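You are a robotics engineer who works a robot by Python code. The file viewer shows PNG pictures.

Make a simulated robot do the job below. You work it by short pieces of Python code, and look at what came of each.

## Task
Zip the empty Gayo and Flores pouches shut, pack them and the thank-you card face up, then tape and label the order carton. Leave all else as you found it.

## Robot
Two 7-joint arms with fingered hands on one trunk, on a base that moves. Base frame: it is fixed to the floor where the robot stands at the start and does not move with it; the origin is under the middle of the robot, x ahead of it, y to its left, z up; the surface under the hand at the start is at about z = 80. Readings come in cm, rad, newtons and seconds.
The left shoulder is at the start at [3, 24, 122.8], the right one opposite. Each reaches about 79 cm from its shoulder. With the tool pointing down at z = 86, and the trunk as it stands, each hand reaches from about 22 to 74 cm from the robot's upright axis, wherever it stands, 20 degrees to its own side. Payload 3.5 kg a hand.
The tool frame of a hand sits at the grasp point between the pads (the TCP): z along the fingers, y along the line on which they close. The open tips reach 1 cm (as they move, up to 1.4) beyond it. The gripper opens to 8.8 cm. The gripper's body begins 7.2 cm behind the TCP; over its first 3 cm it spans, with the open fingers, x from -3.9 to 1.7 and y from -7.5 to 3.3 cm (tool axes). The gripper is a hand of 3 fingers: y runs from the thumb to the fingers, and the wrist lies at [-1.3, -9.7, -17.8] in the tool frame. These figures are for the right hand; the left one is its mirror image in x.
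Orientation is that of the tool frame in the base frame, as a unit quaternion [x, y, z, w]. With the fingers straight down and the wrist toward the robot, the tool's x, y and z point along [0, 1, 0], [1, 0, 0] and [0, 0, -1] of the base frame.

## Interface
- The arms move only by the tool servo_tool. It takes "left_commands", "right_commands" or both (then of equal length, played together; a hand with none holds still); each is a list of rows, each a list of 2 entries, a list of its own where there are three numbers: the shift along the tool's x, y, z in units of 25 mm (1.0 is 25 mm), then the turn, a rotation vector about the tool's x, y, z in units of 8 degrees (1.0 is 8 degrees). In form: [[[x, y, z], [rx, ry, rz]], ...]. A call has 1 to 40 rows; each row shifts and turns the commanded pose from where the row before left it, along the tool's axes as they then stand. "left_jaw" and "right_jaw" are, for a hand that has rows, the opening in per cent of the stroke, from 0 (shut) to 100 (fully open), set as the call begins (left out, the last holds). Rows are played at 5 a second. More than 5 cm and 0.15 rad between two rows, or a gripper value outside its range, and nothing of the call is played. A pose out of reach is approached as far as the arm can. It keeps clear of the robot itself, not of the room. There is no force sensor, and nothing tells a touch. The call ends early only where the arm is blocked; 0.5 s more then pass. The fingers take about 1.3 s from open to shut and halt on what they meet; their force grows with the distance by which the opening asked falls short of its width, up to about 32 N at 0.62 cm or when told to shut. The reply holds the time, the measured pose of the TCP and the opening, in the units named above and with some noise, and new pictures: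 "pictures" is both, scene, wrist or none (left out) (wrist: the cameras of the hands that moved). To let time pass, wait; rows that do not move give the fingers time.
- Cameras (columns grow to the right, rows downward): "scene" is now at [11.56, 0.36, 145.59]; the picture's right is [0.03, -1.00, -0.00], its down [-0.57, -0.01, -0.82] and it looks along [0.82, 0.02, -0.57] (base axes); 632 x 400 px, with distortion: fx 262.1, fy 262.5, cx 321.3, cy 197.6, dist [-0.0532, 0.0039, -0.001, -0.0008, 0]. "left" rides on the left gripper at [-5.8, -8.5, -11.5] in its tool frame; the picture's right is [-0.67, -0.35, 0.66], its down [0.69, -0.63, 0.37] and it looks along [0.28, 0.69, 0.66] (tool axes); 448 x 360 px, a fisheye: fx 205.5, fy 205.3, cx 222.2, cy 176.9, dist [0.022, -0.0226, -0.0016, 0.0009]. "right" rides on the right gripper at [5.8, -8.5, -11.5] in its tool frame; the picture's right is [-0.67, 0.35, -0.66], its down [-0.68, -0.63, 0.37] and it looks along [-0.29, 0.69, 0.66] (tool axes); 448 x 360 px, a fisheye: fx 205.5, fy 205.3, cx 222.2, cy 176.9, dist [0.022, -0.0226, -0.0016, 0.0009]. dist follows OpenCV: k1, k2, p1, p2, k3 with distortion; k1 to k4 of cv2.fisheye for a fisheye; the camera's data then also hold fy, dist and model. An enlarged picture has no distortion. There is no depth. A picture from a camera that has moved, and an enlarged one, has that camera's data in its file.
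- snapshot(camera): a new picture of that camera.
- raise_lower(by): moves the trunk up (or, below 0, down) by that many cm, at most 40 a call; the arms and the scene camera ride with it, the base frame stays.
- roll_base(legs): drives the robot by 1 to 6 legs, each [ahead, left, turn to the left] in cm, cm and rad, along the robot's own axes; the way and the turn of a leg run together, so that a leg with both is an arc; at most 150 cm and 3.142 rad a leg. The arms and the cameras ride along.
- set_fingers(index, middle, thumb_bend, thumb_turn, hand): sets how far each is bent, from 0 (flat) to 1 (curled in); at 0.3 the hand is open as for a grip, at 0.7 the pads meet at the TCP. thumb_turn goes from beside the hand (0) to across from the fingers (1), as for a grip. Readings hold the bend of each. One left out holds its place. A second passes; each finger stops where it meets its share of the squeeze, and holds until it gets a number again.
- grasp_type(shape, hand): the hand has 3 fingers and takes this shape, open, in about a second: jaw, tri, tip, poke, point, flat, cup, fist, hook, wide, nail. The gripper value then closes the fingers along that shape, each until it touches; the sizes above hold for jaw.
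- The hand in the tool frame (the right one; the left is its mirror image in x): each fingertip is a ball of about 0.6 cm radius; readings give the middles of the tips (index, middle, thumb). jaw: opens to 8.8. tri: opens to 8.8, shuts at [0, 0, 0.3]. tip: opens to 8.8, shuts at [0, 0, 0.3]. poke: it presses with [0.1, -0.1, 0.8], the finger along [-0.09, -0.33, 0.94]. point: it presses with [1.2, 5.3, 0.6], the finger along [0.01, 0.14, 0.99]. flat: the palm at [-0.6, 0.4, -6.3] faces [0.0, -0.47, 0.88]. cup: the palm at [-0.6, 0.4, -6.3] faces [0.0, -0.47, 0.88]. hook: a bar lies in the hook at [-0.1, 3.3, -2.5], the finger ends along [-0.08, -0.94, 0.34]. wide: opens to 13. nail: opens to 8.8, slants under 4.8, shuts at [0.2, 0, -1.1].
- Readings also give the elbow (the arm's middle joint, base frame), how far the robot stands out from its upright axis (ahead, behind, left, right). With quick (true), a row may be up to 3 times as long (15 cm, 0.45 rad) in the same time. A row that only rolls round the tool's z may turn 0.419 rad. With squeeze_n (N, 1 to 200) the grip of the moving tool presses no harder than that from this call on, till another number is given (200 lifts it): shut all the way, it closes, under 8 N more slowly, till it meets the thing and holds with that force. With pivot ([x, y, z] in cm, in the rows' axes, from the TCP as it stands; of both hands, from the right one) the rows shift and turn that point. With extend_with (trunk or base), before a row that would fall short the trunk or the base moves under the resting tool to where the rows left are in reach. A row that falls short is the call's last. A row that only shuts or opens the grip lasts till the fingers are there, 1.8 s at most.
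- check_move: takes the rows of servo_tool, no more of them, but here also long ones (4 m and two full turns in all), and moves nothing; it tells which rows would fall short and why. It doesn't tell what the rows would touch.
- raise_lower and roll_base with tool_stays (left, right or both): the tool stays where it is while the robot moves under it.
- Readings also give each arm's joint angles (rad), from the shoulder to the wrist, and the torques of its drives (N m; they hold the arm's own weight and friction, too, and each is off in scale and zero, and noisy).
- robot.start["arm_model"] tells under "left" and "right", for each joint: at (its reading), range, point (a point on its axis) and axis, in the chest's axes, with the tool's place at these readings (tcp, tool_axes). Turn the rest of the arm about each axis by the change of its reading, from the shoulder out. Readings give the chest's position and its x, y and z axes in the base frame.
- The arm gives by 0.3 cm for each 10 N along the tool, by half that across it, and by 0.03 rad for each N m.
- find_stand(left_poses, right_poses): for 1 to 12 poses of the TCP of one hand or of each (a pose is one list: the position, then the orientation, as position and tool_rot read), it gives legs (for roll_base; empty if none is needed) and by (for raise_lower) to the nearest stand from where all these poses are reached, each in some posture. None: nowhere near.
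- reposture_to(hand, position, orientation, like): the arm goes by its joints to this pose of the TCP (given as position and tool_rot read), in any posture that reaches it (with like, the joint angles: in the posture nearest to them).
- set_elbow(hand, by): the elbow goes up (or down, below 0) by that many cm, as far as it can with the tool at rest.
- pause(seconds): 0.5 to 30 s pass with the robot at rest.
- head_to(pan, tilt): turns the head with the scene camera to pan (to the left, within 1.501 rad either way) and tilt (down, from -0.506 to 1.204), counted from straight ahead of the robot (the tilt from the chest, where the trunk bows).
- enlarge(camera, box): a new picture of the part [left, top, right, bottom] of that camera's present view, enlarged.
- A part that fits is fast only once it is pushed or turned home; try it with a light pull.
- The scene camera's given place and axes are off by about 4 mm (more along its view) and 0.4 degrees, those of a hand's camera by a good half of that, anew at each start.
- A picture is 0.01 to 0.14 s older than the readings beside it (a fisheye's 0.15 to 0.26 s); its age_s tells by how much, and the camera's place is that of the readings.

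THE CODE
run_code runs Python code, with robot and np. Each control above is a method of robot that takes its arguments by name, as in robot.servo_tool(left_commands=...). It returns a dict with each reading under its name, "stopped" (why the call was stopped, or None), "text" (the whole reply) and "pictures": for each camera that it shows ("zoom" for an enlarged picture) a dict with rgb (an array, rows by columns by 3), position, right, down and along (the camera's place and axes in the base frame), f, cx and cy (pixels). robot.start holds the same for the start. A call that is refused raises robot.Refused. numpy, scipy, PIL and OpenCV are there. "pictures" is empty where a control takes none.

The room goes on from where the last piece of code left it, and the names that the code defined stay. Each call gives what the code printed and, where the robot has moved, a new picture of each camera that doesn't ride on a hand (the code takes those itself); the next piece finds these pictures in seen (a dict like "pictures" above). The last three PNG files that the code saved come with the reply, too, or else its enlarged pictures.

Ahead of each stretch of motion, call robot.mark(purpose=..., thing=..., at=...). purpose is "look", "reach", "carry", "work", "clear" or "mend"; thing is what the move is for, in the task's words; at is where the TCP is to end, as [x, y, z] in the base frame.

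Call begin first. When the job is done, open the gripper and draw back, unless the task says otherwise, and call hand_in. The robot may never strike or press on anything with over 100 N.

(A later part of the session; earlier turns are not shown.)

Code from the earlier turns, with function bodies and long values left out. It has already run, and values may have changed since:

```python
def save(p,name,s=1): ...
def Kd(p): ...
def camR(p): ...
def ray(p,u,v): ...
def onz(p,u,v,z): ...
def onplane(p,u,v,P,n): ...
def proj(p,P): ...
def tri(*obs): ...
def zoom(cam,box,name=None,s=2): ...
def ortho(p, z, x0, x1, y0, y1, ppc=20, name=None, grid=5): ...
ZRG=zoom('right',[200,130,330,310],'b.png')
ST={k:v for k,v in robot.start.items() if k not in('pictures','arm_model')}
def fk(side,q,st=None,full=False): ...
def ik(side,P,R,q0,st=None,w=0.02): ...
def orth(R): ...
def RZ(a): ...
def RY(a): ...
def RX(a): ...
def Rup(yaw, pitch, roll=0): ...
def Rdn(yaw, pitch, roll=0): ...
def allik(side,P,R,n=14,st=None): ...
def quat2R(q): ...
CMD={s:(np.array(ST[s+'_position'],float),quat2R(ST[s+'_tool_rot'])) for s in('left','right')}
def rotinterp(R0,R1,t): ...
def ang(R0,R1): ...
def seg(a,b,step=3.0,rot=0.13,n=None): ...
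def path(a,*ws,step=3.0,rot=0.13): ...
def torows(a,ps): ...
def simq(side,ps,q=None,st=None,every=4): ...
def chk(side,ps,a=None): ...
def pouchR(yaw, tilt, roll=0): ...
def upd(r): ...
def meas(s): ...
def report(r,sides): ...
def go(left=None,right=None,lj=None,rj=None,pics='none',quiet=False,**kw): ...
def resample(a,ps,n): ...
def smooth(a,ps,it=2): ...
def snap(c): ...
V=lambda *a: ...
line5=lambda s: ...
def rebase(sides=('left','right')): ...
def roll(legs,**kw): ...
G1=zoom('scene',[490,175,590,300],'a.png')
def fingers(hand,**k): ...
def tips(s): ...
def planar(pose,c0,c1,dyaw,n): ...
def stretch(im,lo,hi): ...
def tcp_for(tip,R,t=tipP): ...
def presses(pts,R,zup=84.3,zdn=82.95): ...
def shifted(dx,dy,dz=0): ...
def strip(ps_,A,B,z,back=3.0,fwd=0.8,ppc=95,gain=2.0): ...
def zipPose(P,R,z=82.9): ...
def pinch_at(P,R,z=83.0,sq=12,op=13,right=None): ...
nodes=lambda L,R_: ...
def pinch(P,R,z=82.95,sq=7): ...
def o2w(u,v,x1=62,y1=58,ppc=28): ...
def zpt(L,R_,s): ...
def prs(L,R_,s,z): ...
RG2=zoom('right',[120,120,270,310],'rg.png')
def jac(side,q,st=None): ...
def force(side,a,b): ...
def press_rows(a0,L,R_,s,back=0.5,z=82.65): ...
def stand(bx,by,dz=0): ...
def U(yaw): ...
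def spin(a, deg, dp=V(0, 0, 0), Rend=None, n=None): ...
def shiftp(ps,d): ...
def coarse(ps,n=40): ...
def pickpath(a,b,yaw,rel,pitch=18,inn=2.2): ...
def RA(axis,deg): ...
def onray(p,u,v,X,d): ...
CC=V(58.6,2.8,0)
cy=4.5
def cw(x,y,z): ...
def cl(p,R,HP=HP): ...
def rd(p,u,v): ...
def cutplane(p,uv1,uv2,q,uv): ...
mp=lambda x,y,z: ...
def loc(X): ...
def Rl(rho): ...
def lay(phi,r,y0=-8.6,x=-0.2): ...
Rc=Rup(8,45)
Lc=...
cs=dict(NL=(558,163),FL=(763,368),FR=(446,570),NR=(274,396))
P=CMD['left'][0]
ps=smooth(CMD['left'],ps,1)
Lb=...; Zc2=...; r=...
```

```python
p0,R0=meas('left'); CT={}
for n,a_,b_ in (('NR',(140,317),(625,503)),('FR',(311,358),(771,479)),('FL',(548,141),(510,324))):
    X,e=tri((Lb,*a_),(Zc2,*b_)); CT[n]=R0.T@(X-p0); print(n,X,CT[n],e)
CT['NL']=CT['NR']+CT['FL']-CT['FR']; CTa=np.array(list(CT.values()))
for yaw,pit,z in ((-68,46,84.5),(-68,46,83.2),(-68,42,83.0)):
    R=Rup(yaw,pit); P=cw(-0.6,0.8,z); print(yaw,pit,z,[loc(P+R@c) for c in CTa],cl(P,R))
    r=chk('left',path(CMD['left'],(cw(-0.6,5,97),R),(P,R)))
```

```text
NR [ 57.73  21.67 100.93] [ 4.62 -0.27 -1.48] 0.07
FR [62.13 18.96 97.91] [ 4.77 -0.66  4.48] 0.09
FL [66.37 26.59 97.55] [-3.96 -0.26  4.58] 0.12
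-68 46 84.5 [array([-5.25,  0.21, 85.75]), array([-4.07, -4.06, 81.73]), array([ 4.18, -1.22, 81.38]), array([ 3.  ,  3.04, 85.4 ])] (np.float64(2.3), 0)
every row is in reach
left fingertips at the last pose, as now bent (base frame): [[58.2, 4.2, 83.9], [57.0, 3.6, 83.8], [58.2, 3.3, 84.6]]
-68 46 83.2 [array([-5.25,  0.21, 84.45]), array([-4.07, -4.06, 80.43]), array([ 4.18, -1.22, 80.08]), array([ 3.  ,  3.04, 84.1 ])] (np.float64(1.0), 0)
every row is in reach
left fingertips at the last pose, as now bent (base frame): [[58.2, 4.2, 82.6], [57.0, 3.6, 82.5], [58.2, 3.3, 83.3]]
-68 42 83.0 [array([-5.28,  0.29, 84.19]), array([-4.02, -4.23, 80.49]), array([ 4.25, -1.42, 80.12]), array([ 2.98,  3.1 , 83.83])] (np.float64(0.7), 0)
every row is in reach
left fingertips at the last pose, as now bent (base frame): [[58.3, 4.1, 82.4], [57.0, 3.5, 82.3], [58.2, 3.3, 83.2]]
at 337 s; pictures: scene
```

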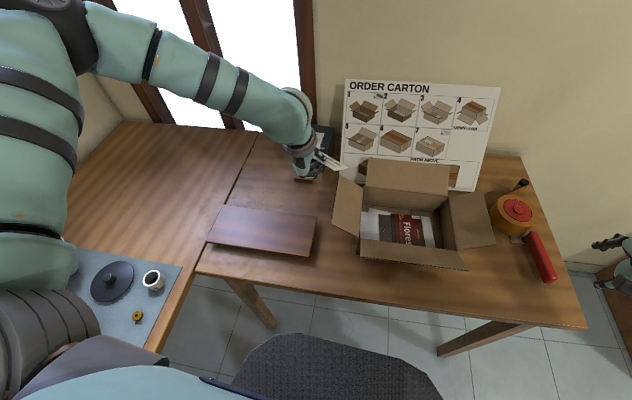

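```python
R=Rup(-70,41); P=cw(-0.3,0.3,83.8)
ps=path(CMD['left'],(V(59.3,14,100.5),Rup(-52,37)),(cw(-0.3,3.5,95),Rup(-68,41)),(cw(-0.3,0.6,88),R),step=2.6)
ps=smooth(CMD['left'],ps,2); ps+=path(ps[-1],(P+V(0,0,1.4),R,1.5),(P,R,0.7))
p2=path((P,R),(P-U(-70)*2.6+V(0,0,0.4),Rup(-70,55),0.9),(P-U(-70)*3.4+V(0,0,4),Rup(-66,57),1.8),(P-U(-70)*3.6+V(0,0,11),Rup(-55,50),2.5))
print([float(cl(*q)[0]) for q in ps],[float(cl(*q)[0]) for q in p2])
r=chk('left',ps+p2)
if 'every row' in r['text'] and min(cl(*q)[0] for q in ps+p2)>0.3:
    r=go(left=ps,pics='wrist'); save(r['pictures']['left'],'l0.png',2)
    robot.mark(purpose='clear',thing='thank-you card',at=list(p2[-1][0]))
    r=go(left=[ps[-1]],lj=22)
    r=go(left=p2,pics='both')
    Z3=zoom('scene',[340,160,480,280],'z3.png')
    save(r['pictures']['left'],'l.png',2); PL=r['pictures']['left']
```

```text
[4.6, 4.7, 5.2, 5.8, 6.2, 6.6, 6.6, 6.5, 6.6, 5.2, 4.2, 3.5, 2.9, 2.8, 2.1, 1.4] [1.7, 1.7, 1.2, 1.4, 1.9, 2.3, 3.8, 5.3, 6.9]
every row is in reach
left fingertips at the last pose, as now bent (base frame): [[57.2, 7.2, 94.2], [56.1, 6.3, 94.1], [57.4, 6.2, 94.9]]
t 340.8 stopped: None
  left [58.13  3.23 83.65] err [-0.15  0.15 -0.15] rot [-0.09  0.1  -0.3 ] w 0.34 q [ 1.46  0.2  -1.8   1.07  1.91 -0.95 -2.96]
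t 342.2 stopped: None
  left [58.13  3.23 83.66] err [-0.15  0.15 -0.14] rot [-0.07 -0.   -0.26] w 1.76 q [ 1.46  0.2  -1.8   1.07  1.91 -0.95 -2.96]
t 344.5 stopped: None
  left [56.75  6.63 94.7 ] err [-0.3   0.17 -0.1 ] rot [0.15 0.05 0.04] w 1.7 q [ 1.7   0.37 -1.74  1.37  2.1  -1.29 -2.45]
at 344 s; pictures: scene, l0.png, z3.png, l.png
```

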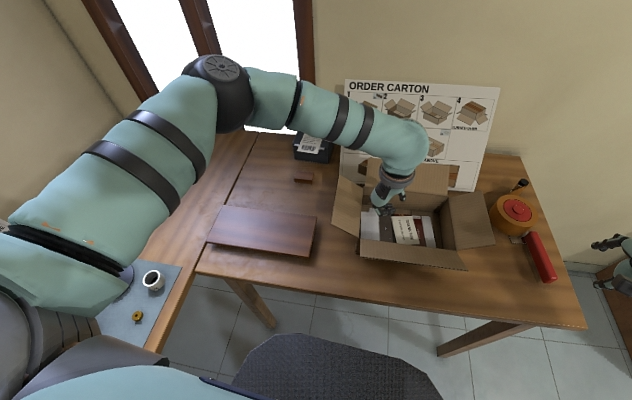

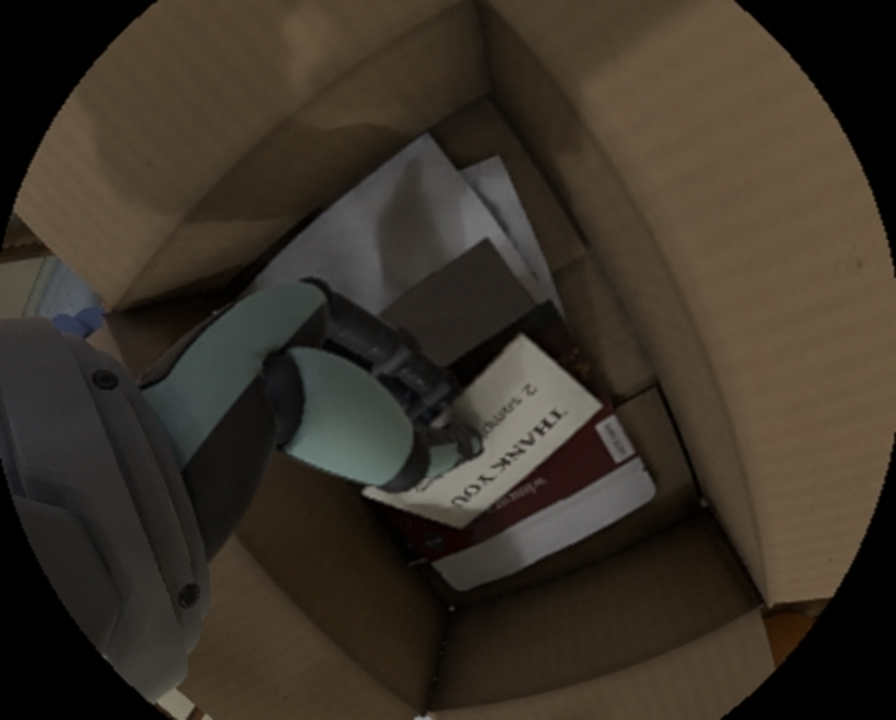

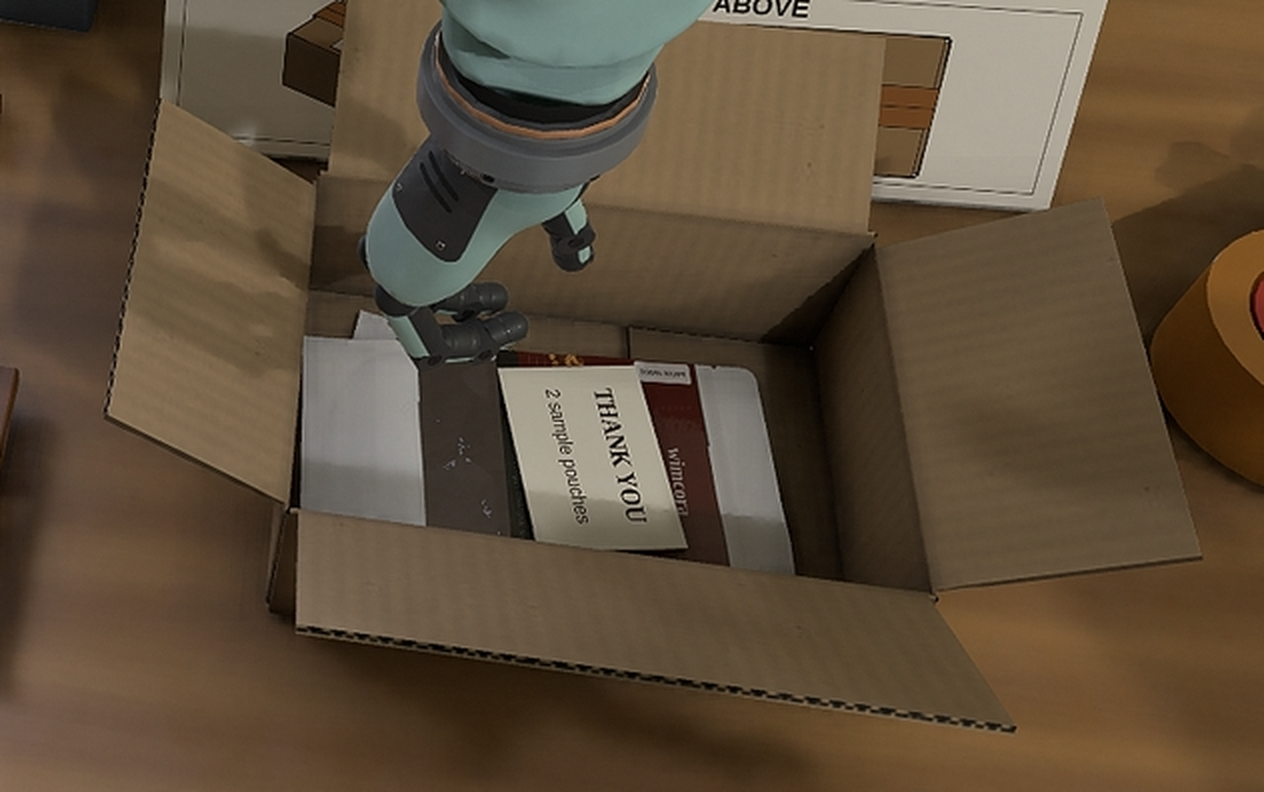

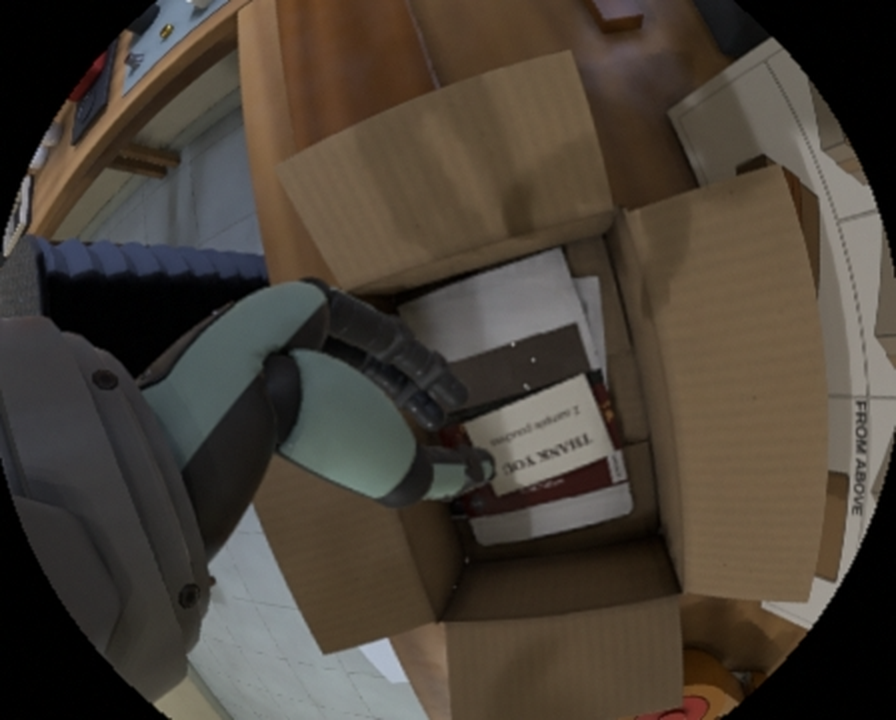

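```python
GA=zoom('scene',[495,170,545,210],'ga.png')
GB=zoom('right',[165,90,225,150],'gb.png')
GC=zoom('scene',[480,170,580,290],'gc.png')
print(GA['position'],GB['position'],RG2['position'],G1['position'])
```

```text
[ 18.11  13.67 143.2 ] [ 37.67 -20.97 111.07] [ 46.4  -15.04 111.12] [ 19.98  16.9  143.09]
at 344 s; pictures: ga.png, gb.png, gc.png
```

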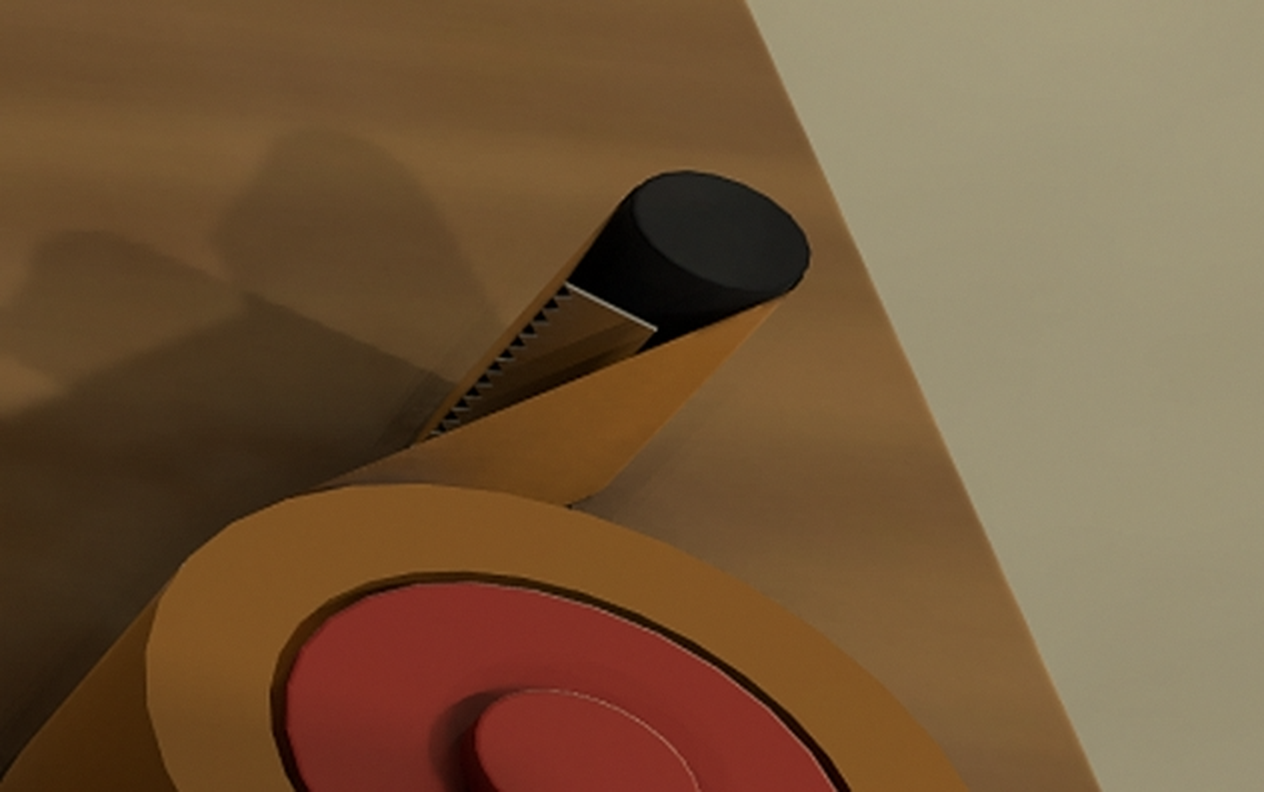

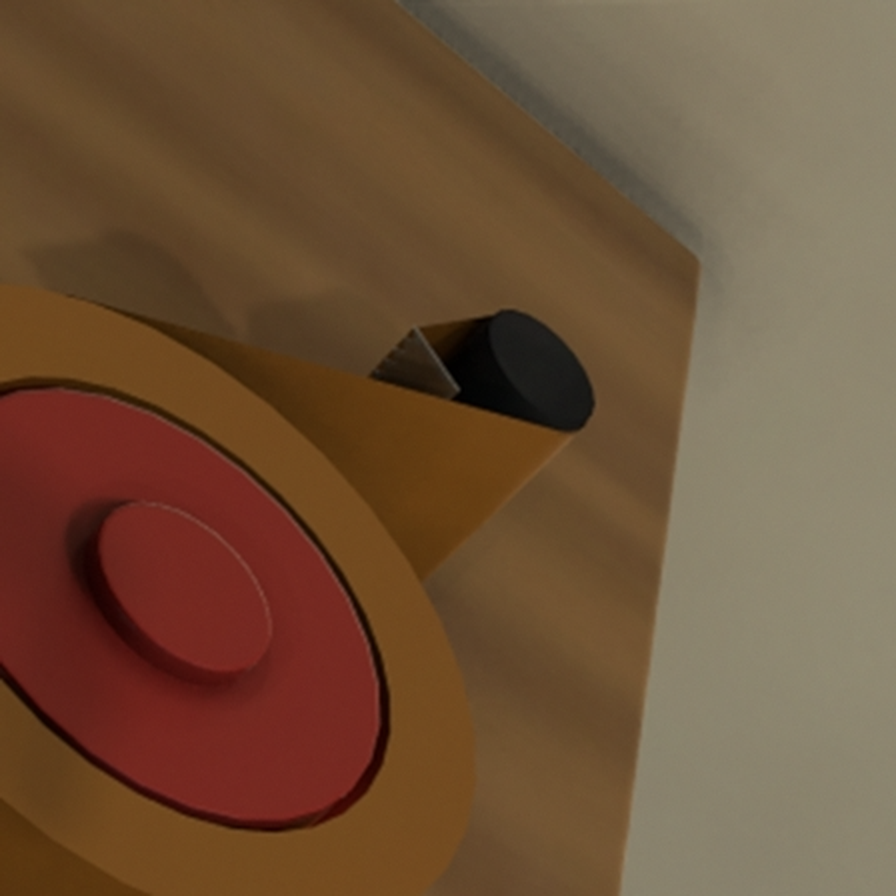

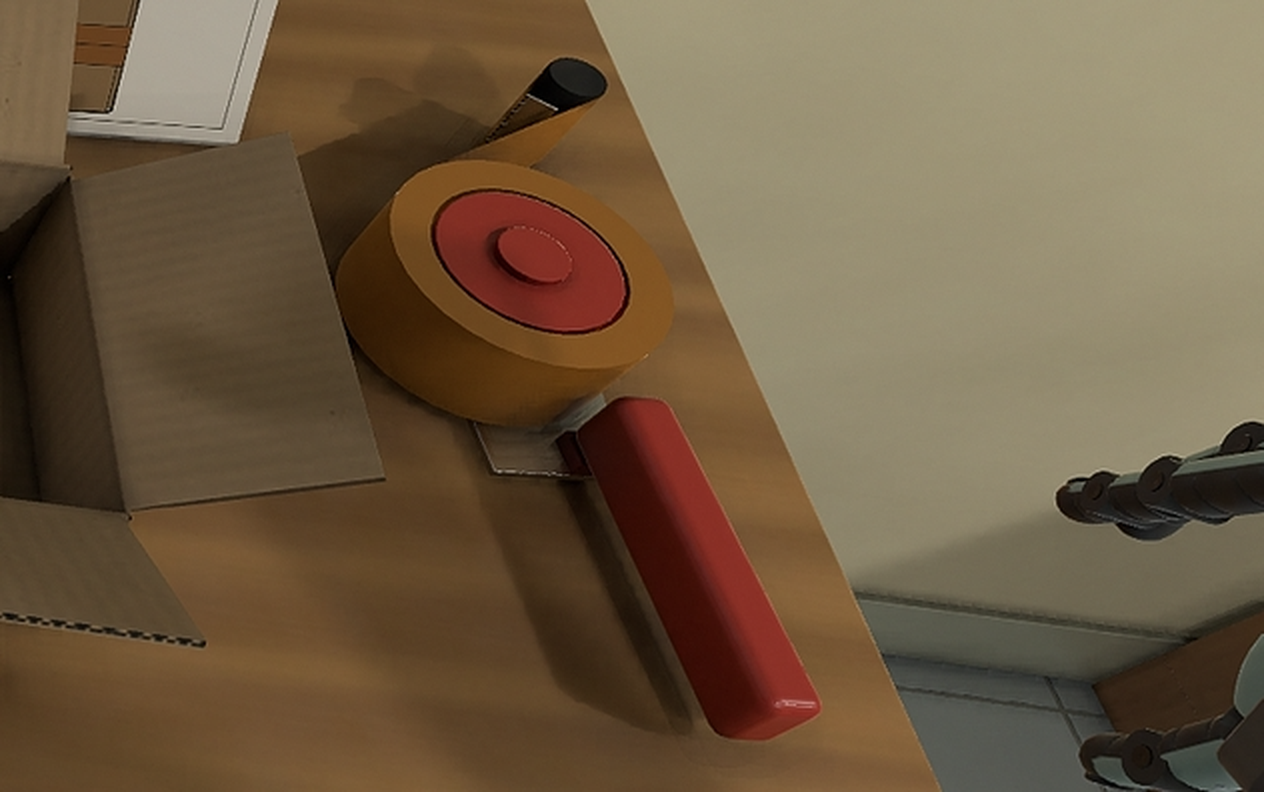

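```python
print('roller',tri((GA,722,231),(GB,542,370),(RG2,553,135)),tri((GA,722,231),(RG2,553,135)))
print('hub',tri((GC,535,252),(GB,184,588),(RG2,461,241)))
print('blade tooth',tri((GA,569,285),(GB,417,328)),'root',tri((GA,657,328),(GB,461,391)))
print('plate corner',tri((GC,493,473),(RG2,348,427)))
print('handle rear top L',tri((GC,779,706),(RG2,447,726)),'rear top R',tri((GC,817,706),(RG2,481,724)))
print('handle front top R',tri((GC,664,402),(RG2,495,396)),'front top L',tri((GC,622,400),(RG2,470,389)))
print('handle rear bot L',tri((GC,718,733),(RG2,398,734)))
ims=[ortho(GC,85.3,44,84,-42,-16,ppc=22,grid=2),ortho(RG2,85.3,44,84,-42,-16,ppc=22,grid=2)]
save(np.hstack(ims),'og.png')
ims=[ortho(GC,80.1,44,84,-42,-16,ppc=22,grid=2),ortho(RG2,80.1,44,84,-42,-16,ppc=22,grid=2)]
save(np.hstack(ims),'og2.png')
save(ZRG,'zrg.png')
```

```text
roller (array([ 81.44, -31.77,  85.41]), np.float64(0.16)) (array([ 81.58, -31.84,  85.26]), np.float64(0.12))
hub (array([ 69.96, -27.59,  85.67]), np.float64(0.1))
blade tooth (array([ 79.8 , -29.38,  85.46]), np.float64(0.01)) root (array([ 79.27, -30.53,  85.38]), np.float64(0.02))
plate corner (array([ 62.  , -27.41,  80.37]), np.float64(0.12))
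handle rear top L (array([ 51.27, -32.33,  85.07]), np.float64(0.07)) rear top R (array([ 51.6 , -33.66,  85.08]), np.float64(0.11))
handle front top R (array([ 63.84, -31.58,  85.02]), np.float64(0.07)) front top L (array([ 64.44, -30.95,  83.77]), np.float64(0.15))
handle rear bot L (array([ 51.16, -32.08,  82.35]), np.float64(0.12))
at 344 s; pictures: og.png, og2.png, zrg.png
```

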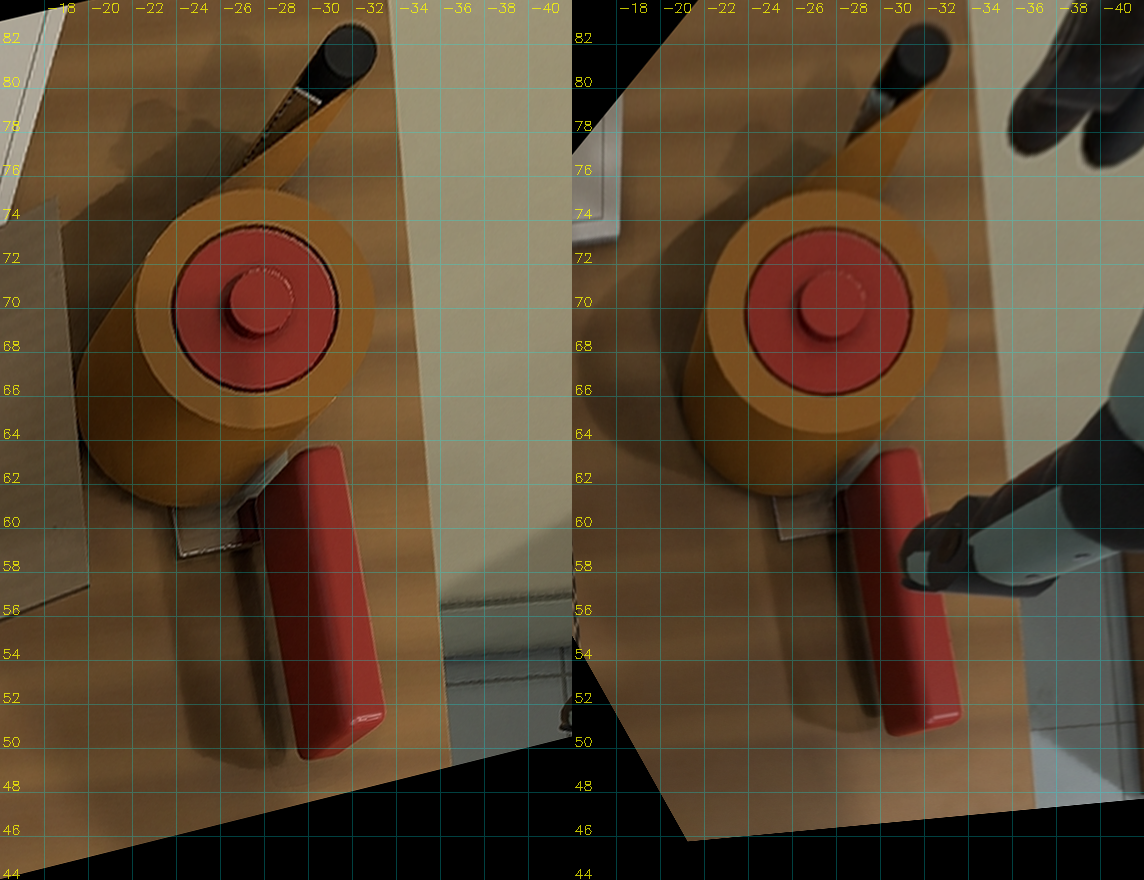

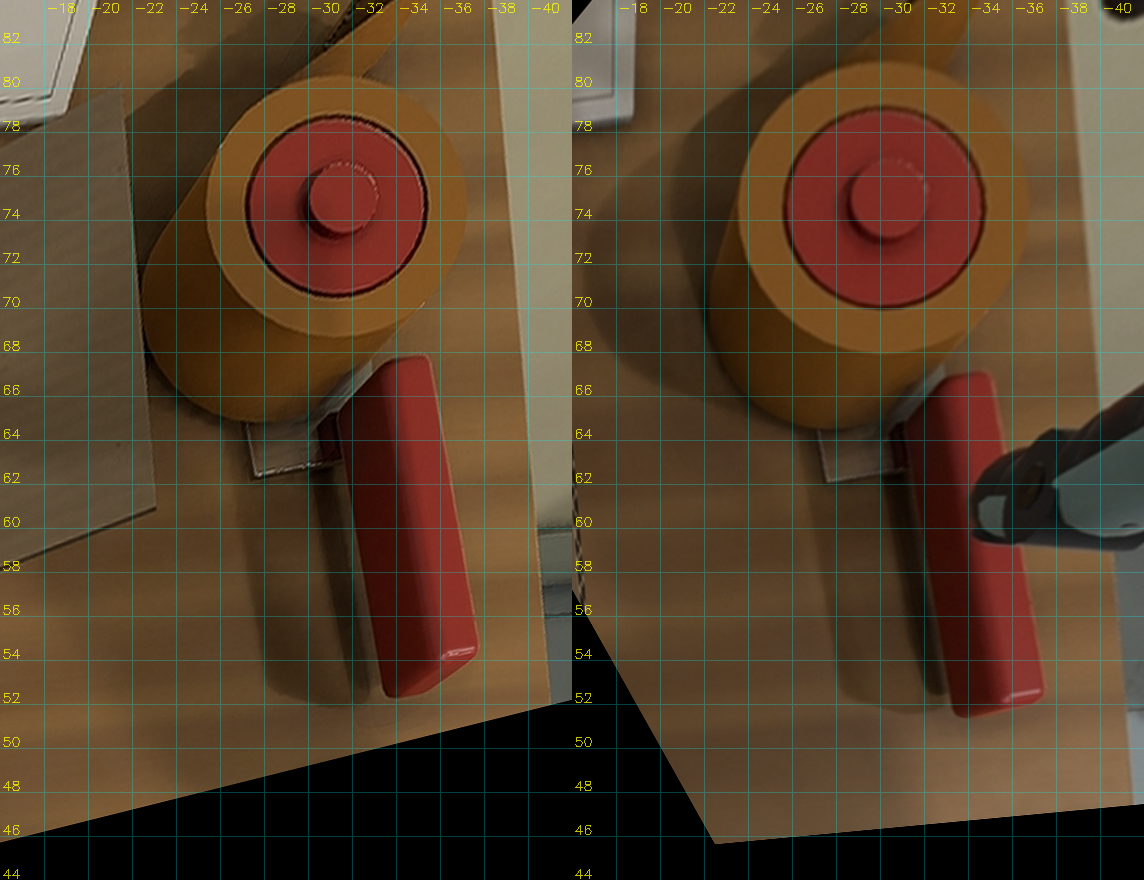

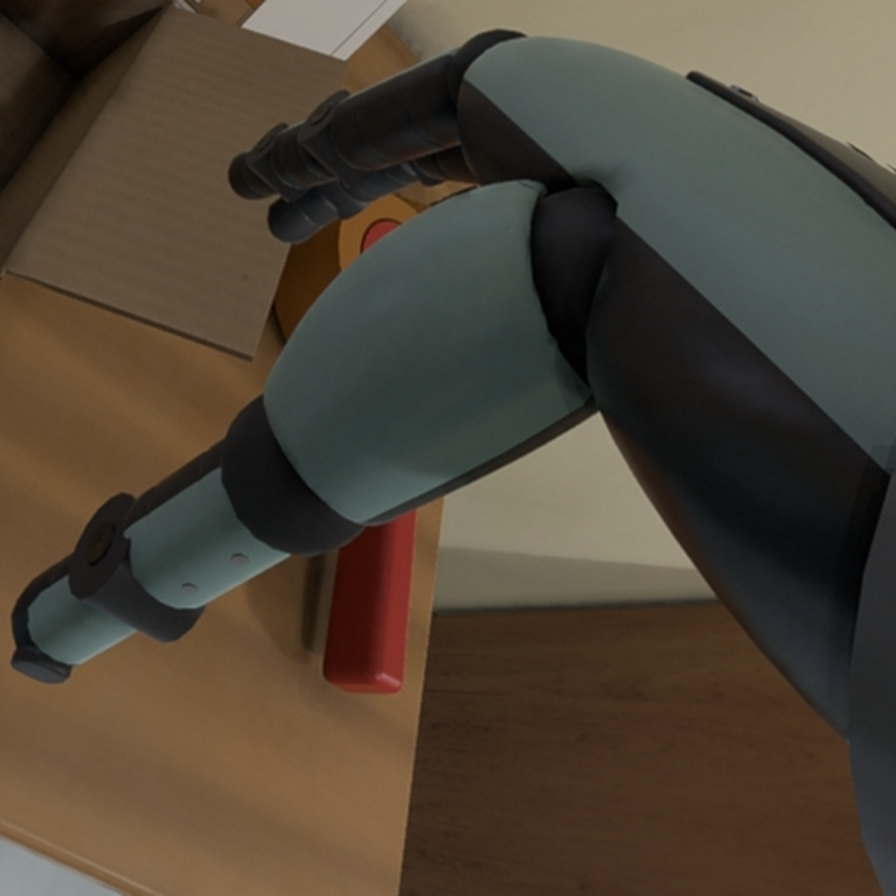

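```python
B0=np.array(ST['robot x, y, heading'])
print([cl(CMD['left'][0]+V(7,5,0)*t,CMD['left'][1]) for t in np.linspace(0,1,6)])
# gun frame: origin roller centre (mid width), columns u (forward), v (blade side), w (open side)
Gyaw=9.5; Gl=(V(81.5,-31.8,82.85),RZ(Gyaw))
def tool_in_gun(beta=38,ug=-19.5,wg=0.5):
    z=V(np.cos(np.radians(beta)),0,-np.sin(np.radians(beta))); y=V(0,-1,0); return V(ug,4.0,wg),np.c_[np.cross(y,z),y,z]
def comp(a,b): return a[0]+a[1]@b[0],a[1]@b[1]
def gunR(al):   # al: lean of the handle from upright toward +y'
    u=-(U(cy+90)*np.sin(np.radians(al))+V(0,0,1)*np.cos(np.radians(al))); w=-U(cy); return np.c_[u,np.cross(w,u),w]
TG=tool_in_gun()
key=[('pick',comp(Gl,TG))]+[(n,comp((cw(0,y,z),gunR(al)),TG)) for n,y,z,al in(('start',-12.7,83.5,-20),('corner',-12.5,89.5,-5),('mid',0,89.9,15),('corner2',12.5,89.3,45),('end',12.7,84,52),('cut',12.7,84,25))]
for bx,by in((15,17),(13,19)):
    st=stand(bx,by); print(bx,by)
    for n,(P,R) in key:
        qs=allik('right',P,R,n=8,st=st); qs=[q for q in qs if q[5]<0] or qs
        print(' ',n,P,P+R@V(-1.3,-9.7,-17.8),[np.round(q,2) for q in (qs[:1]+qs[-1:])])
```

```text
[(np.float64(6.9), 1), (np.float64(7.0), 2), (np.float64(6.5), 0), (np.float64(5.7), 4), (np.float64(5.2), 4), (np.float64(4.7), 4)]
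15 17
  pick [ 61.61 -31.07  83.35] [ 45.38 -23.95  93.28] [array([ 0.17, -0.12,  0.75,  1.69,  0.19, -0.73,  1.14]), array([ 0.03,  0.09,  0.46,  1.68,  0.06, -0.76,  1.59])]
  start [ 59.92 -20.3  100.46] [ 51.13 -35.22 111.07] [array([ 0.13,  1.3 , -0.17,  1.62,  2.75, -1.14, -1.76]), array([ 0.13,  1.3 , -0.17,  1.62,  2.75, -1.14, -1.76])]
  corner [ 59.53 -15.37 108.58] [ 50.48 -27.07 122.5 ] [array([ 0.34,  1.65, -0.34,  1.96,  2.53, -0.83, -1.52]), array([ 0.34,  1.65, -0.34,  1.96,  2.53, -0.83, -1.52])]
  mid [ 58.01   3.94 109.77] [ 48.54  -2.35 126.6 ] [array([ 0.98,  1.  , -0.65,  2.28,  1.63, -1.59, -0.13]), array([ 0.98,  1.  , -0.65,  2.28,  1.63, -1.59, -0.13])]
  corner2 [ 56.26  26.15 105.92] [ 46.07  28.98 123.26] [array([ 2.92, -0.33, -2.5 ,  1.6 , -2.86, -0.42, -1.12]), array([ 1.52,  0.12, -1.17,  1.62,  1.67, -2.19,  0.36])]
  end [56.09 28.29 99.16] [ 45.74  33.2  115.93] [array([ 0.86, -0.4 , -0.74,  1.38,  0.78, -2.5 , -0.16]), array([ 0.86, -0.4 , -0.74,  1.38,  0.78, -2.5 , -0.16])]
  cut [ 56.74  20.02 103.36] [ 47.04  16.73 120.9 ] [array([ 1.2 ,  0.42, -1.03,  2.  ,  1.37, -1.91,  0.23]), array([ 1.98,  0.54, -1.81,  2.01,  1.31, -1.01,  0.45])]
13 19
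  pick [ 61.61 -31.07  83.35] [ 45.38 -23.95  93.28] [array([ 0.21, -0.02,  0.72,  1.58,  0.18, -0.72,  1.21]), array([ 0.09,  0.18,  0.45,  1.57,  0.07, -0.74,  1.63])]
  start [ 59.92 -20.3  100.46] [ 51.13 -35.22 111.07] [array([ 0.23,  1.26, -0.21,  1.48,  2.77, -1.25, -1.75]), array([ 0.23,  1.26, -0.21,  1.48,  2.77, -1.25, -1.75])]
  corner [ 59.53 -15.37 108.58] [ 50.48 -27.07 122.5 ] [array([ 0.42,  1.59, -0.38,  1.84,  2.56, -0.94, -1.53]), array([ 0.42,  1.59, -0.38,  1.84,  2.56, -0.94, -1.53])]
  mid [ 58.01   3.94 109.77] [ 48.54  -2.35 126.6 ] [array([ 0.93,  1.01, -0.58,  2.21,  1.67, -1.58, -0.26]), array([ 0.93,  1.01, -0.58,  2.21,  1.67, -1.58, -0.26])]
  corner2 [ 56.26  26.15 105.92] [ 46.07  28.98 123.26] [array([ 2.86, -0.3 , -2.55,  1.62, -2.86, -0.38, -1.2 ]), array([ 1.47,  0.17, -1.14,  1.64,  1.64, -2.2 ,  0.29])]
  end [56.09 28.29 99.16] [ 45.74  33.2  115.93] [array([ 0.81, -0.4 , -0.65,  1.4 ,  0.65, -2.45, -0.32]), array([ 0.81, -0.4 , -0.65,  1.4 ,  0.65, -2.45, -0.32])]
  cut [ 56.74  20.02 103.36] [ 47.04  16.73 120.9 ] [array([ 1.16,  0.47, -0.99,  1.99,  1.37, -1.87,  0.13]), array([ 1.16,  0.47, -0.99,  1.99,  1.37, -1.87,  0.13])]
at 344 s; pictures: none, as the robot has not moved
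```

```python
robot.mark(purpose='reach',thing='order carton short flaps',at=[56,25,91])
r=roll([[6.5,5.2,0]])
r=robot.head_to(pan=-0.38,tilt=0.85); upd(r); rebase()
print(ST['robot x, y, heading'],meas('left')[0],meas('right')[0])
SC=r['pictures']['scene']
ZC=zoom('scene',[215,130,425,290],'zc.png')
```

```text
time_s: 346.1
left_position: [63.44, 12.03, 94.61]
left_tool_rot: [-0.283, 0.897, -0.325, 0.101]
left_width: 1.7
left_shape: jaw
left_bend: [0.61, 0.61, 0.63, 1.0]
left_fingertips: [[-0.51, 1.52, 0.37], [0.91, 1.54, 0.28], [0.04, -1.53, 0.29]]
left_joint angles: [1.703, 0.368, -1.737, 1.375, 2.098, -1.286, -2.449]
left_joint torques: [12.89, 2.88, 6.74, -1.08, -0.09, 0.03, -0.05]
left_elbow: [49.81, 38.89, 126.65]
right_position: [52.13, -23.45, 100.56]
right_tool_rot: [0.791, 0.61, 0.032, 0.04]
right_width: 6.08
right_shape: fingers
right_bend: [0.31, 0.3, 0.51, 1.0]
right_fingertips: [[0.5, 4.84, 0.28], [-0.89, 4.95, 0.34], [0.03, -2.86, 0.18]]
right_joint angles: [-0.244, 1.286, 0.208, 2.342, 1.133, -1.429, 1.358]
right_joint torques: [3.68, 8.72, 4.86, 1.99, -0.46, 0.13, 0.13]
right_elbow: [15.2, -36.15, 114.7]
trunk travel left (down, up): [-30.5, 14.9]
robot x, y, heading: [14.53, 17.22, 0.006]
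stands out: [55.5, 26.2, 30.3, 60.6]
chest position: [13.97, 17.18, 123.01]
chest axes: [[0.9979, 0.0012, -0.0644], [-0.0012, 1.0, 0.0002], [0.0644, -0.0002, 0.9979]]
head pan, tilt: [0.25, 0.848]
[14.49, 17.2, 0.006] [63.27 11.87 94.71] [ 51.91 -23.57 100.61]
at 348 s; pictures: scene, zc.png
```

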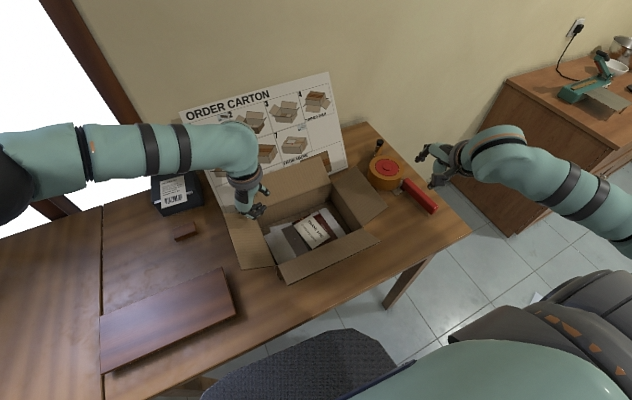

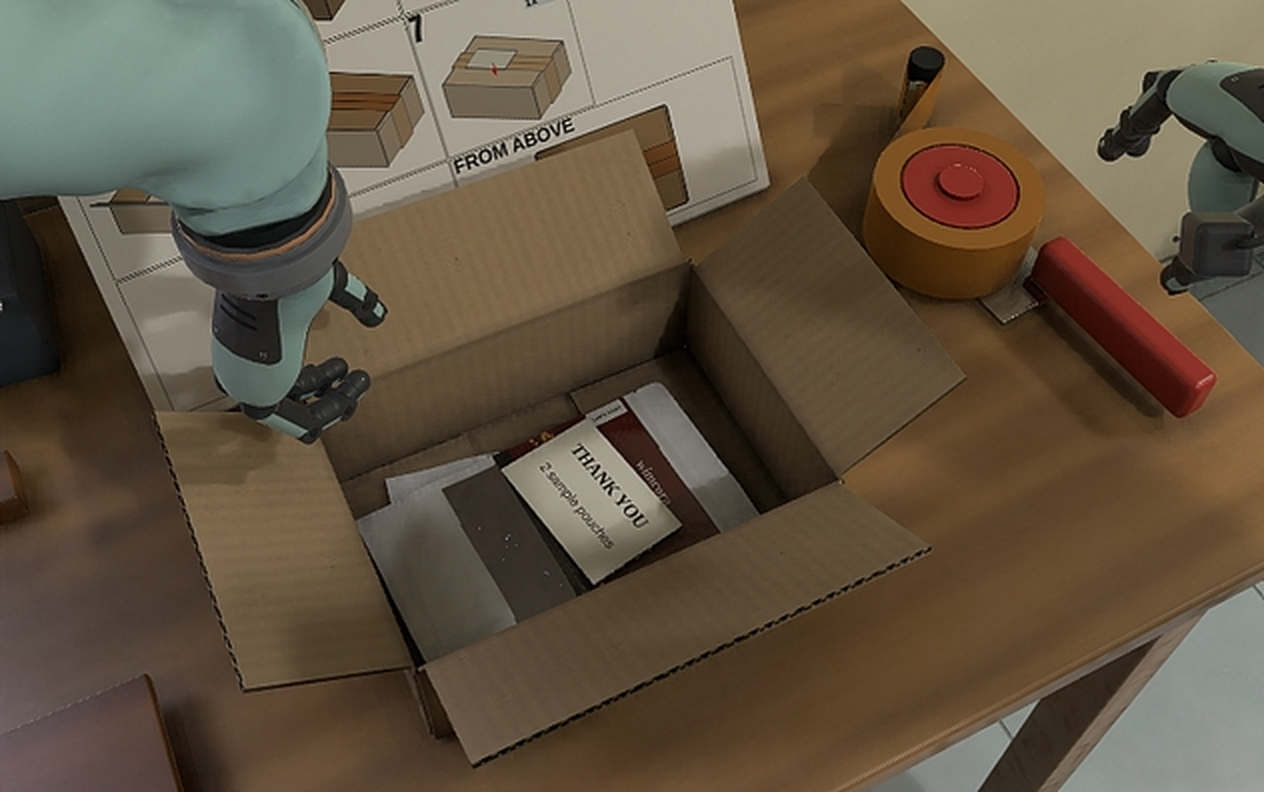

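```python
RC=zoom('right',[10,30,160,230],'rc.png')
for n,uv in dict(NL=(421,667),NR=(842,481),FR=(691,261)).items(): print(n,[loc(onz(ZC,*uv,z)) for z in (87.7,88,88.3)])
for n,uv in dict(Lnear=(243,690),Lfar=(157,411),Rnear=(965,378),Rfar=(806,178),NLt=(473,765),NRt=(931,548),FRt=(631,129)).items(): print(n,[loc(onz(ZC,*uv,z)) for z in (92.3,92.8)])
print('base NL',loc(onz(ZC,434,735,80)))
print('poster BR',onz(ZC,769,188,80))
```

```text
NL [array([-8.06, 11.06, 87.7 ]), array([-8.2 , 11.07, 88.  ]), array([-8.34, 11.09, 88.3 ])]
NR [array([ -7.94, -11.58,  87.7 ]), array([ -8.08, -11.44,  88.  ]), array([ -8.22, -11.3 ,  88.3 ])]
FR [array([  8.45, -11.54,  87.7 ]), array([  8.22, -11.4 ,  88.  ]), array([  8.  , -11.27,  88.3 ])]
Lnear [array([-7.93, 18.22, 92.3 ]), array([-8.18, 18.18, 92.8 ])]
Lfar [array([ 7.43, 18.1 , 92.3 ]), array([ 7.03, 18.06, 92.8 ])]
Rnear [array([ -7.61, -18.15,  92.3 ]), array([ -7.87, -17.83,  92.8 ])]
Rfar [array([  7.7 , -18.15,  92.3 ]), array([  7.3 , -17.84,  92.8 ])]
NLt [array([-14.94,  10.87,  92.3 ]), array([-15.12,  10.9 ,  92.8 ])]
NRt [array([-14.77, -11.23,  92.3 ]), array([-14.95, -10.99,  92.8 ])]
FRt [array([ 15.42, -11.01,  92.3 ]), array([ 14.94, -10.76,  92.8 ])]
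base NL [-8.23 11.34 80.  ]
poster BR [ 78.23 -18.79  80.  ]
at 348 s; pictures: rc.png
```

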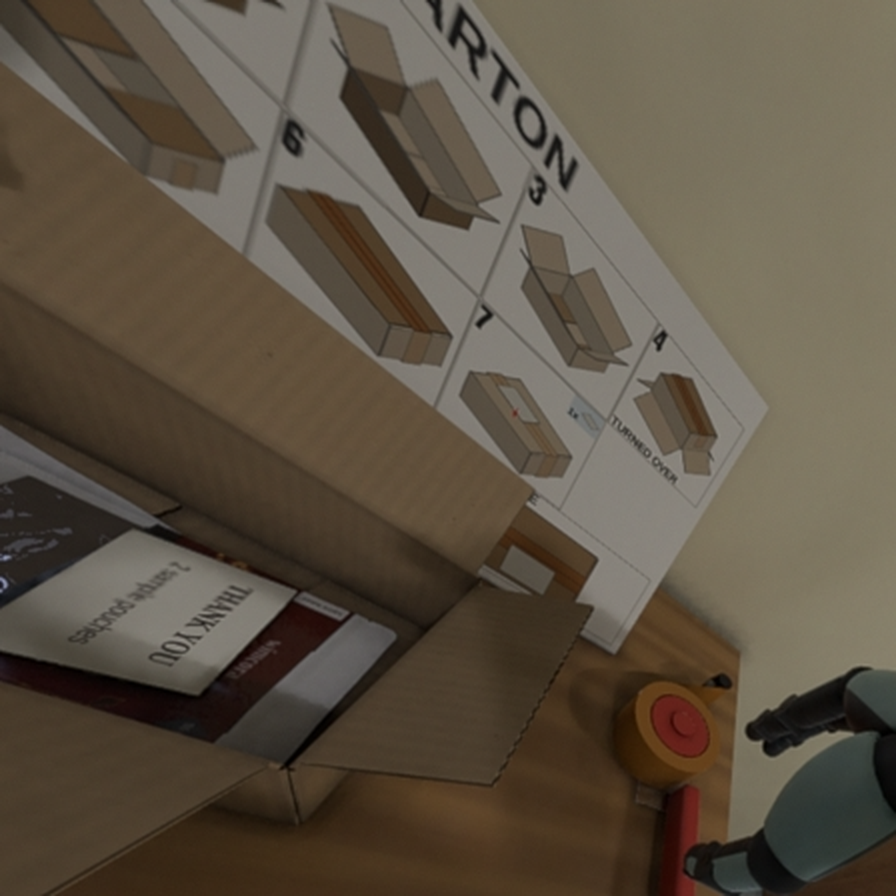

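```python
HZ=87.8
def flap_pt(side,th,r,s=0,off=0.75):
    t=np.radians(th); out=r*np.cos(t)+off*np.sin(t); z=HZ+r*np.sin(t)-off*np.cos(t)
    return {'L':cw(s,11.15+out,z),'R':cw(s,-11.45-out,z),'N':cw(-8.0-out,s,z),'F':cw(8.0+out,s,z)}[side]
tL=V(0.2,3.05,0.33); tR=V(-0.2,4.95,0.28)
def LP(th,r,yaw,pit): return tcp_for(flap_pt('L',th,r,-0.5),Rup(yaw,pit),tL)
def RP(th,r,yaw,pit): return tcp_for(flap_pt('R',th,r,-0.5),Rdn(yaw,pit),tR)
l0=LP(22,6.3,-62,42); r0=RP(14,6.3,62,55)
pl=path(CMD['left'],(CMD['left'][0]+V(-1.5,3,3.5),Rup(-57,47)),(l0[0]+cw(0,7.5,6)-CC,l0[1]),(l0[0]+cw(0,6,0.6)-CC,l0[1]),l0+(1.6,),step=2.6); pl=smooth(CMD['left'],pl,1)
pr=path(CMD['right'],(r0[0]+cw(-1,-4.5,6)-CC,Rdn(45,64)),(r0[0]+cw(0,-2.5,0.8)-CC,r0[1]),r0+(1.3,),step=2.6,rot=.11); pr=smooth(CMD['right'],pr,1)
n=max(len(pl),len(pr)); pl=resample(CMD['left'],pl,n); pr=resample(CMD['right'],pr,n)
ths=np.linspace(0,1,17)[1:]
al=[LP(22+156*t,6.3-0.6*t,-62,42+20*t) for t in ths]; ar=[RP(14+164*t,6.3-0.6*t,62+10*t,55+13*t) for t in ths]
print(n,[loc(p_+R_@tL) for p_,R_ in pl[::2]]); print([loc(p_+R_@tR) for p_,R_ in pr[::2]])
r1=chk('left',pl+al); r2=chk('right',pr+ar)
simq('left',pl+al,every=6); simq('right',pr+ar,every=6)
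for (p_,R_),(q_,S_) in list(zip(al,ar))[3::4]: print(loc(p_+R_@V(1.3,-9.7,-17.8)),loc(q_+S_@V(-1.3,-9.7,-17.8)),loc(q_+S_@V(0,-5,0.1)))
```

```text
17 [array([ 3.64, 11.66, 93.9 ]), array([ 2.63, 14.62, 95.61]), array([ 1.5 , 18.25, 95.71]), array([ 0.36, 21.98, 95.57]), array([-0.4 , 24.16, 94.47]), array([-0.5 , 23.73, 91.78]), array([-0.5 , 22.14, 90.08]), array([-0.5 , 19.74, 89.71]), array([-0.5 , 17.27, 89.46])]
[array([ -3.5 , -27.1 , 100.13]), array([ -2.4 , -26.09,  98.74]), array([ -1.54, -25.09,  97.37]), array([ -0.9 , -24.13,  96.  ]), array([ -0.47, -23.26,  94.61]), array([ -0.35, -22.18,  92.78]), array([ -0.43, -20.86,  90.53]), array([ -0.5 , -19.41,  89.13]), array([ -0.5 , -17.74,  88.6 ])]
every row is in reach
left fingertips at the last pose, as now bent (base frame): [[59.1, 7.4, 89.4], [57.8, 6.7, 89.5], [59.9, 4.7, 90.9]]
every row is in reach
right fingertips at the last pose, as now bent (base frame): [[57.7, -3.1, 88.6], [59.1, -3.3, 88.6], [56.0, -10.0, 85.8]]
0 [62.65 13.11 96.15] [ 1.72  0.45 -1.73  1.48  2.07 -1.26 -2.44] 0.0
6 [58.31 23.22 98.02] [ 1.67  0.88 -1.74  1.96  1.84 -1.13 -2.48] 0.0
12 [57.38 23.34 92.57] [ 1.55  0.84 -1.77  1.95  1.65 -1.04 -2.46] 0.0
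18 [57.89 17.43 93.77] [ 1.62  0.65 -1.75  1.82  1.78 -1.13 -2.4 ] 0.0
24 [58.46 11.73 95.98] [ 1.74  0.42 -1.72  1.57  2.08 -1.32 -2.41] 0.0
30 [58.96  6.72 92.45] [ 1.7   0.13 -1.74  1.17  2.24 -1.49 -2.47] 0.0
32 [59.04  6.08 90.47] [ 1.67  0.04 -1.75  1.04  2.27 -1.54 -2.51] 0.0
0 [ 52.39 -23.53  99.75] [-0.27  1.25  0.21  2.31  1.1  -1.29  1.18] 0.0
6 [ 55.26 -23.26  94.57] [-0.25  1.1   0.14  1.92  1.76 -0.74 -0.33] 0.01
12 [ 57.32 -21.57  88.09] [ 0.09  0.81  0.09  1.31  2.45 -1.45 -1.11] 0.0
18 [ 57.33 -17.93  88.22] [ 0.12  0.79  0.04  1.35  2.44 -1.47 -1.1 ] 0.0
24 [ 57.07 -12.82  91.73] [ 0.13  0.85 -0.04  1.61  2.3  -1.36 -0.91] 0.0
30 [56.88 -7.94 88.98] [ 0.19  0.8  -0.17  1.65  2.13 -1.31 -0.85] 0.0
32 [56.91 -7.4  87.15] [ 0.21  0.77 -0.2   1.61  2.1  -1.32 -0.87] 0.0
[ -2.72  17.14 114.77] [-10.53 -35.17 100.07] [ -4.95 -22.9   87.32]
[ -1.95  11.43 115.98] [ -9.45 -31.15 102.74] [ -4.75 -19.31  89.26]
[ -1.18   6.04 114.35] [ -8.36 -27.15 102.44] [ -4.52 -15.82  88.26]
[ -0.41   2.52 110.74] [ -7.27 -25.01 100.02] [ -4.24 -14.29  85.19]
at 348 s; pictures: scene
```

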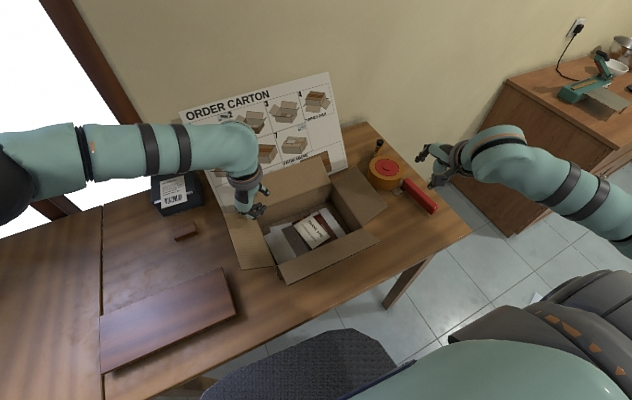

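```python
r=go(left=pl,right=pr,lj=55,rj=100)
TQ0={s:dict(ST) for s in('left','right')}
robot.mark(purpose='work',thing='order carton short flaps',at=list(al[-1][0]))
r=go(left=al[:8],right=ar[:8],pics='both')
ZC2=zoom('scene',[215,130,425,290],'zc.png'); save(r['pictures']['left'],'l.png',2); save(r['pictures']['right'],'r.png',2)
```

```text
t 352.0 stopped: None
  left [57.79 18.57 91.83] err [ 0.02  0.08 -0.12] rot [ 0.   -0.23  0.22] w 4.76 q [ 1.56  0.68 -1.75  1.85  1.66 -1.08 -2.38]
  right [ 57.37 -18.77  86.01] err [ 0.03 -0.21  0.02] rot [ 0.13 -0.09  0.07] w 8.65 q [ 0.13  0.8  -0.02  1.25  2.53 -1.46 -1.23]
t 354.1 stopped: None
  left [58.67 11.69 95.79] err [ 0.21 -0.04 -0.19] rot [ 0.16 -0.16 -0.15] w 4.95 q [ 1.74  0.41 -1.72  1.57  2.07 -1.33 -2.4 ]
  right [ 57.02 -12.98  91.63] err [-0.05 -0.16 -0.1 ] rot [0.35 0.04 0.05] w 8.51 q [ 0.13  0.93 -0.11  1.6   2.38 -1.28 -0.98]
at 354 s; pictures: scene, zc.png, l.png, r.png
```

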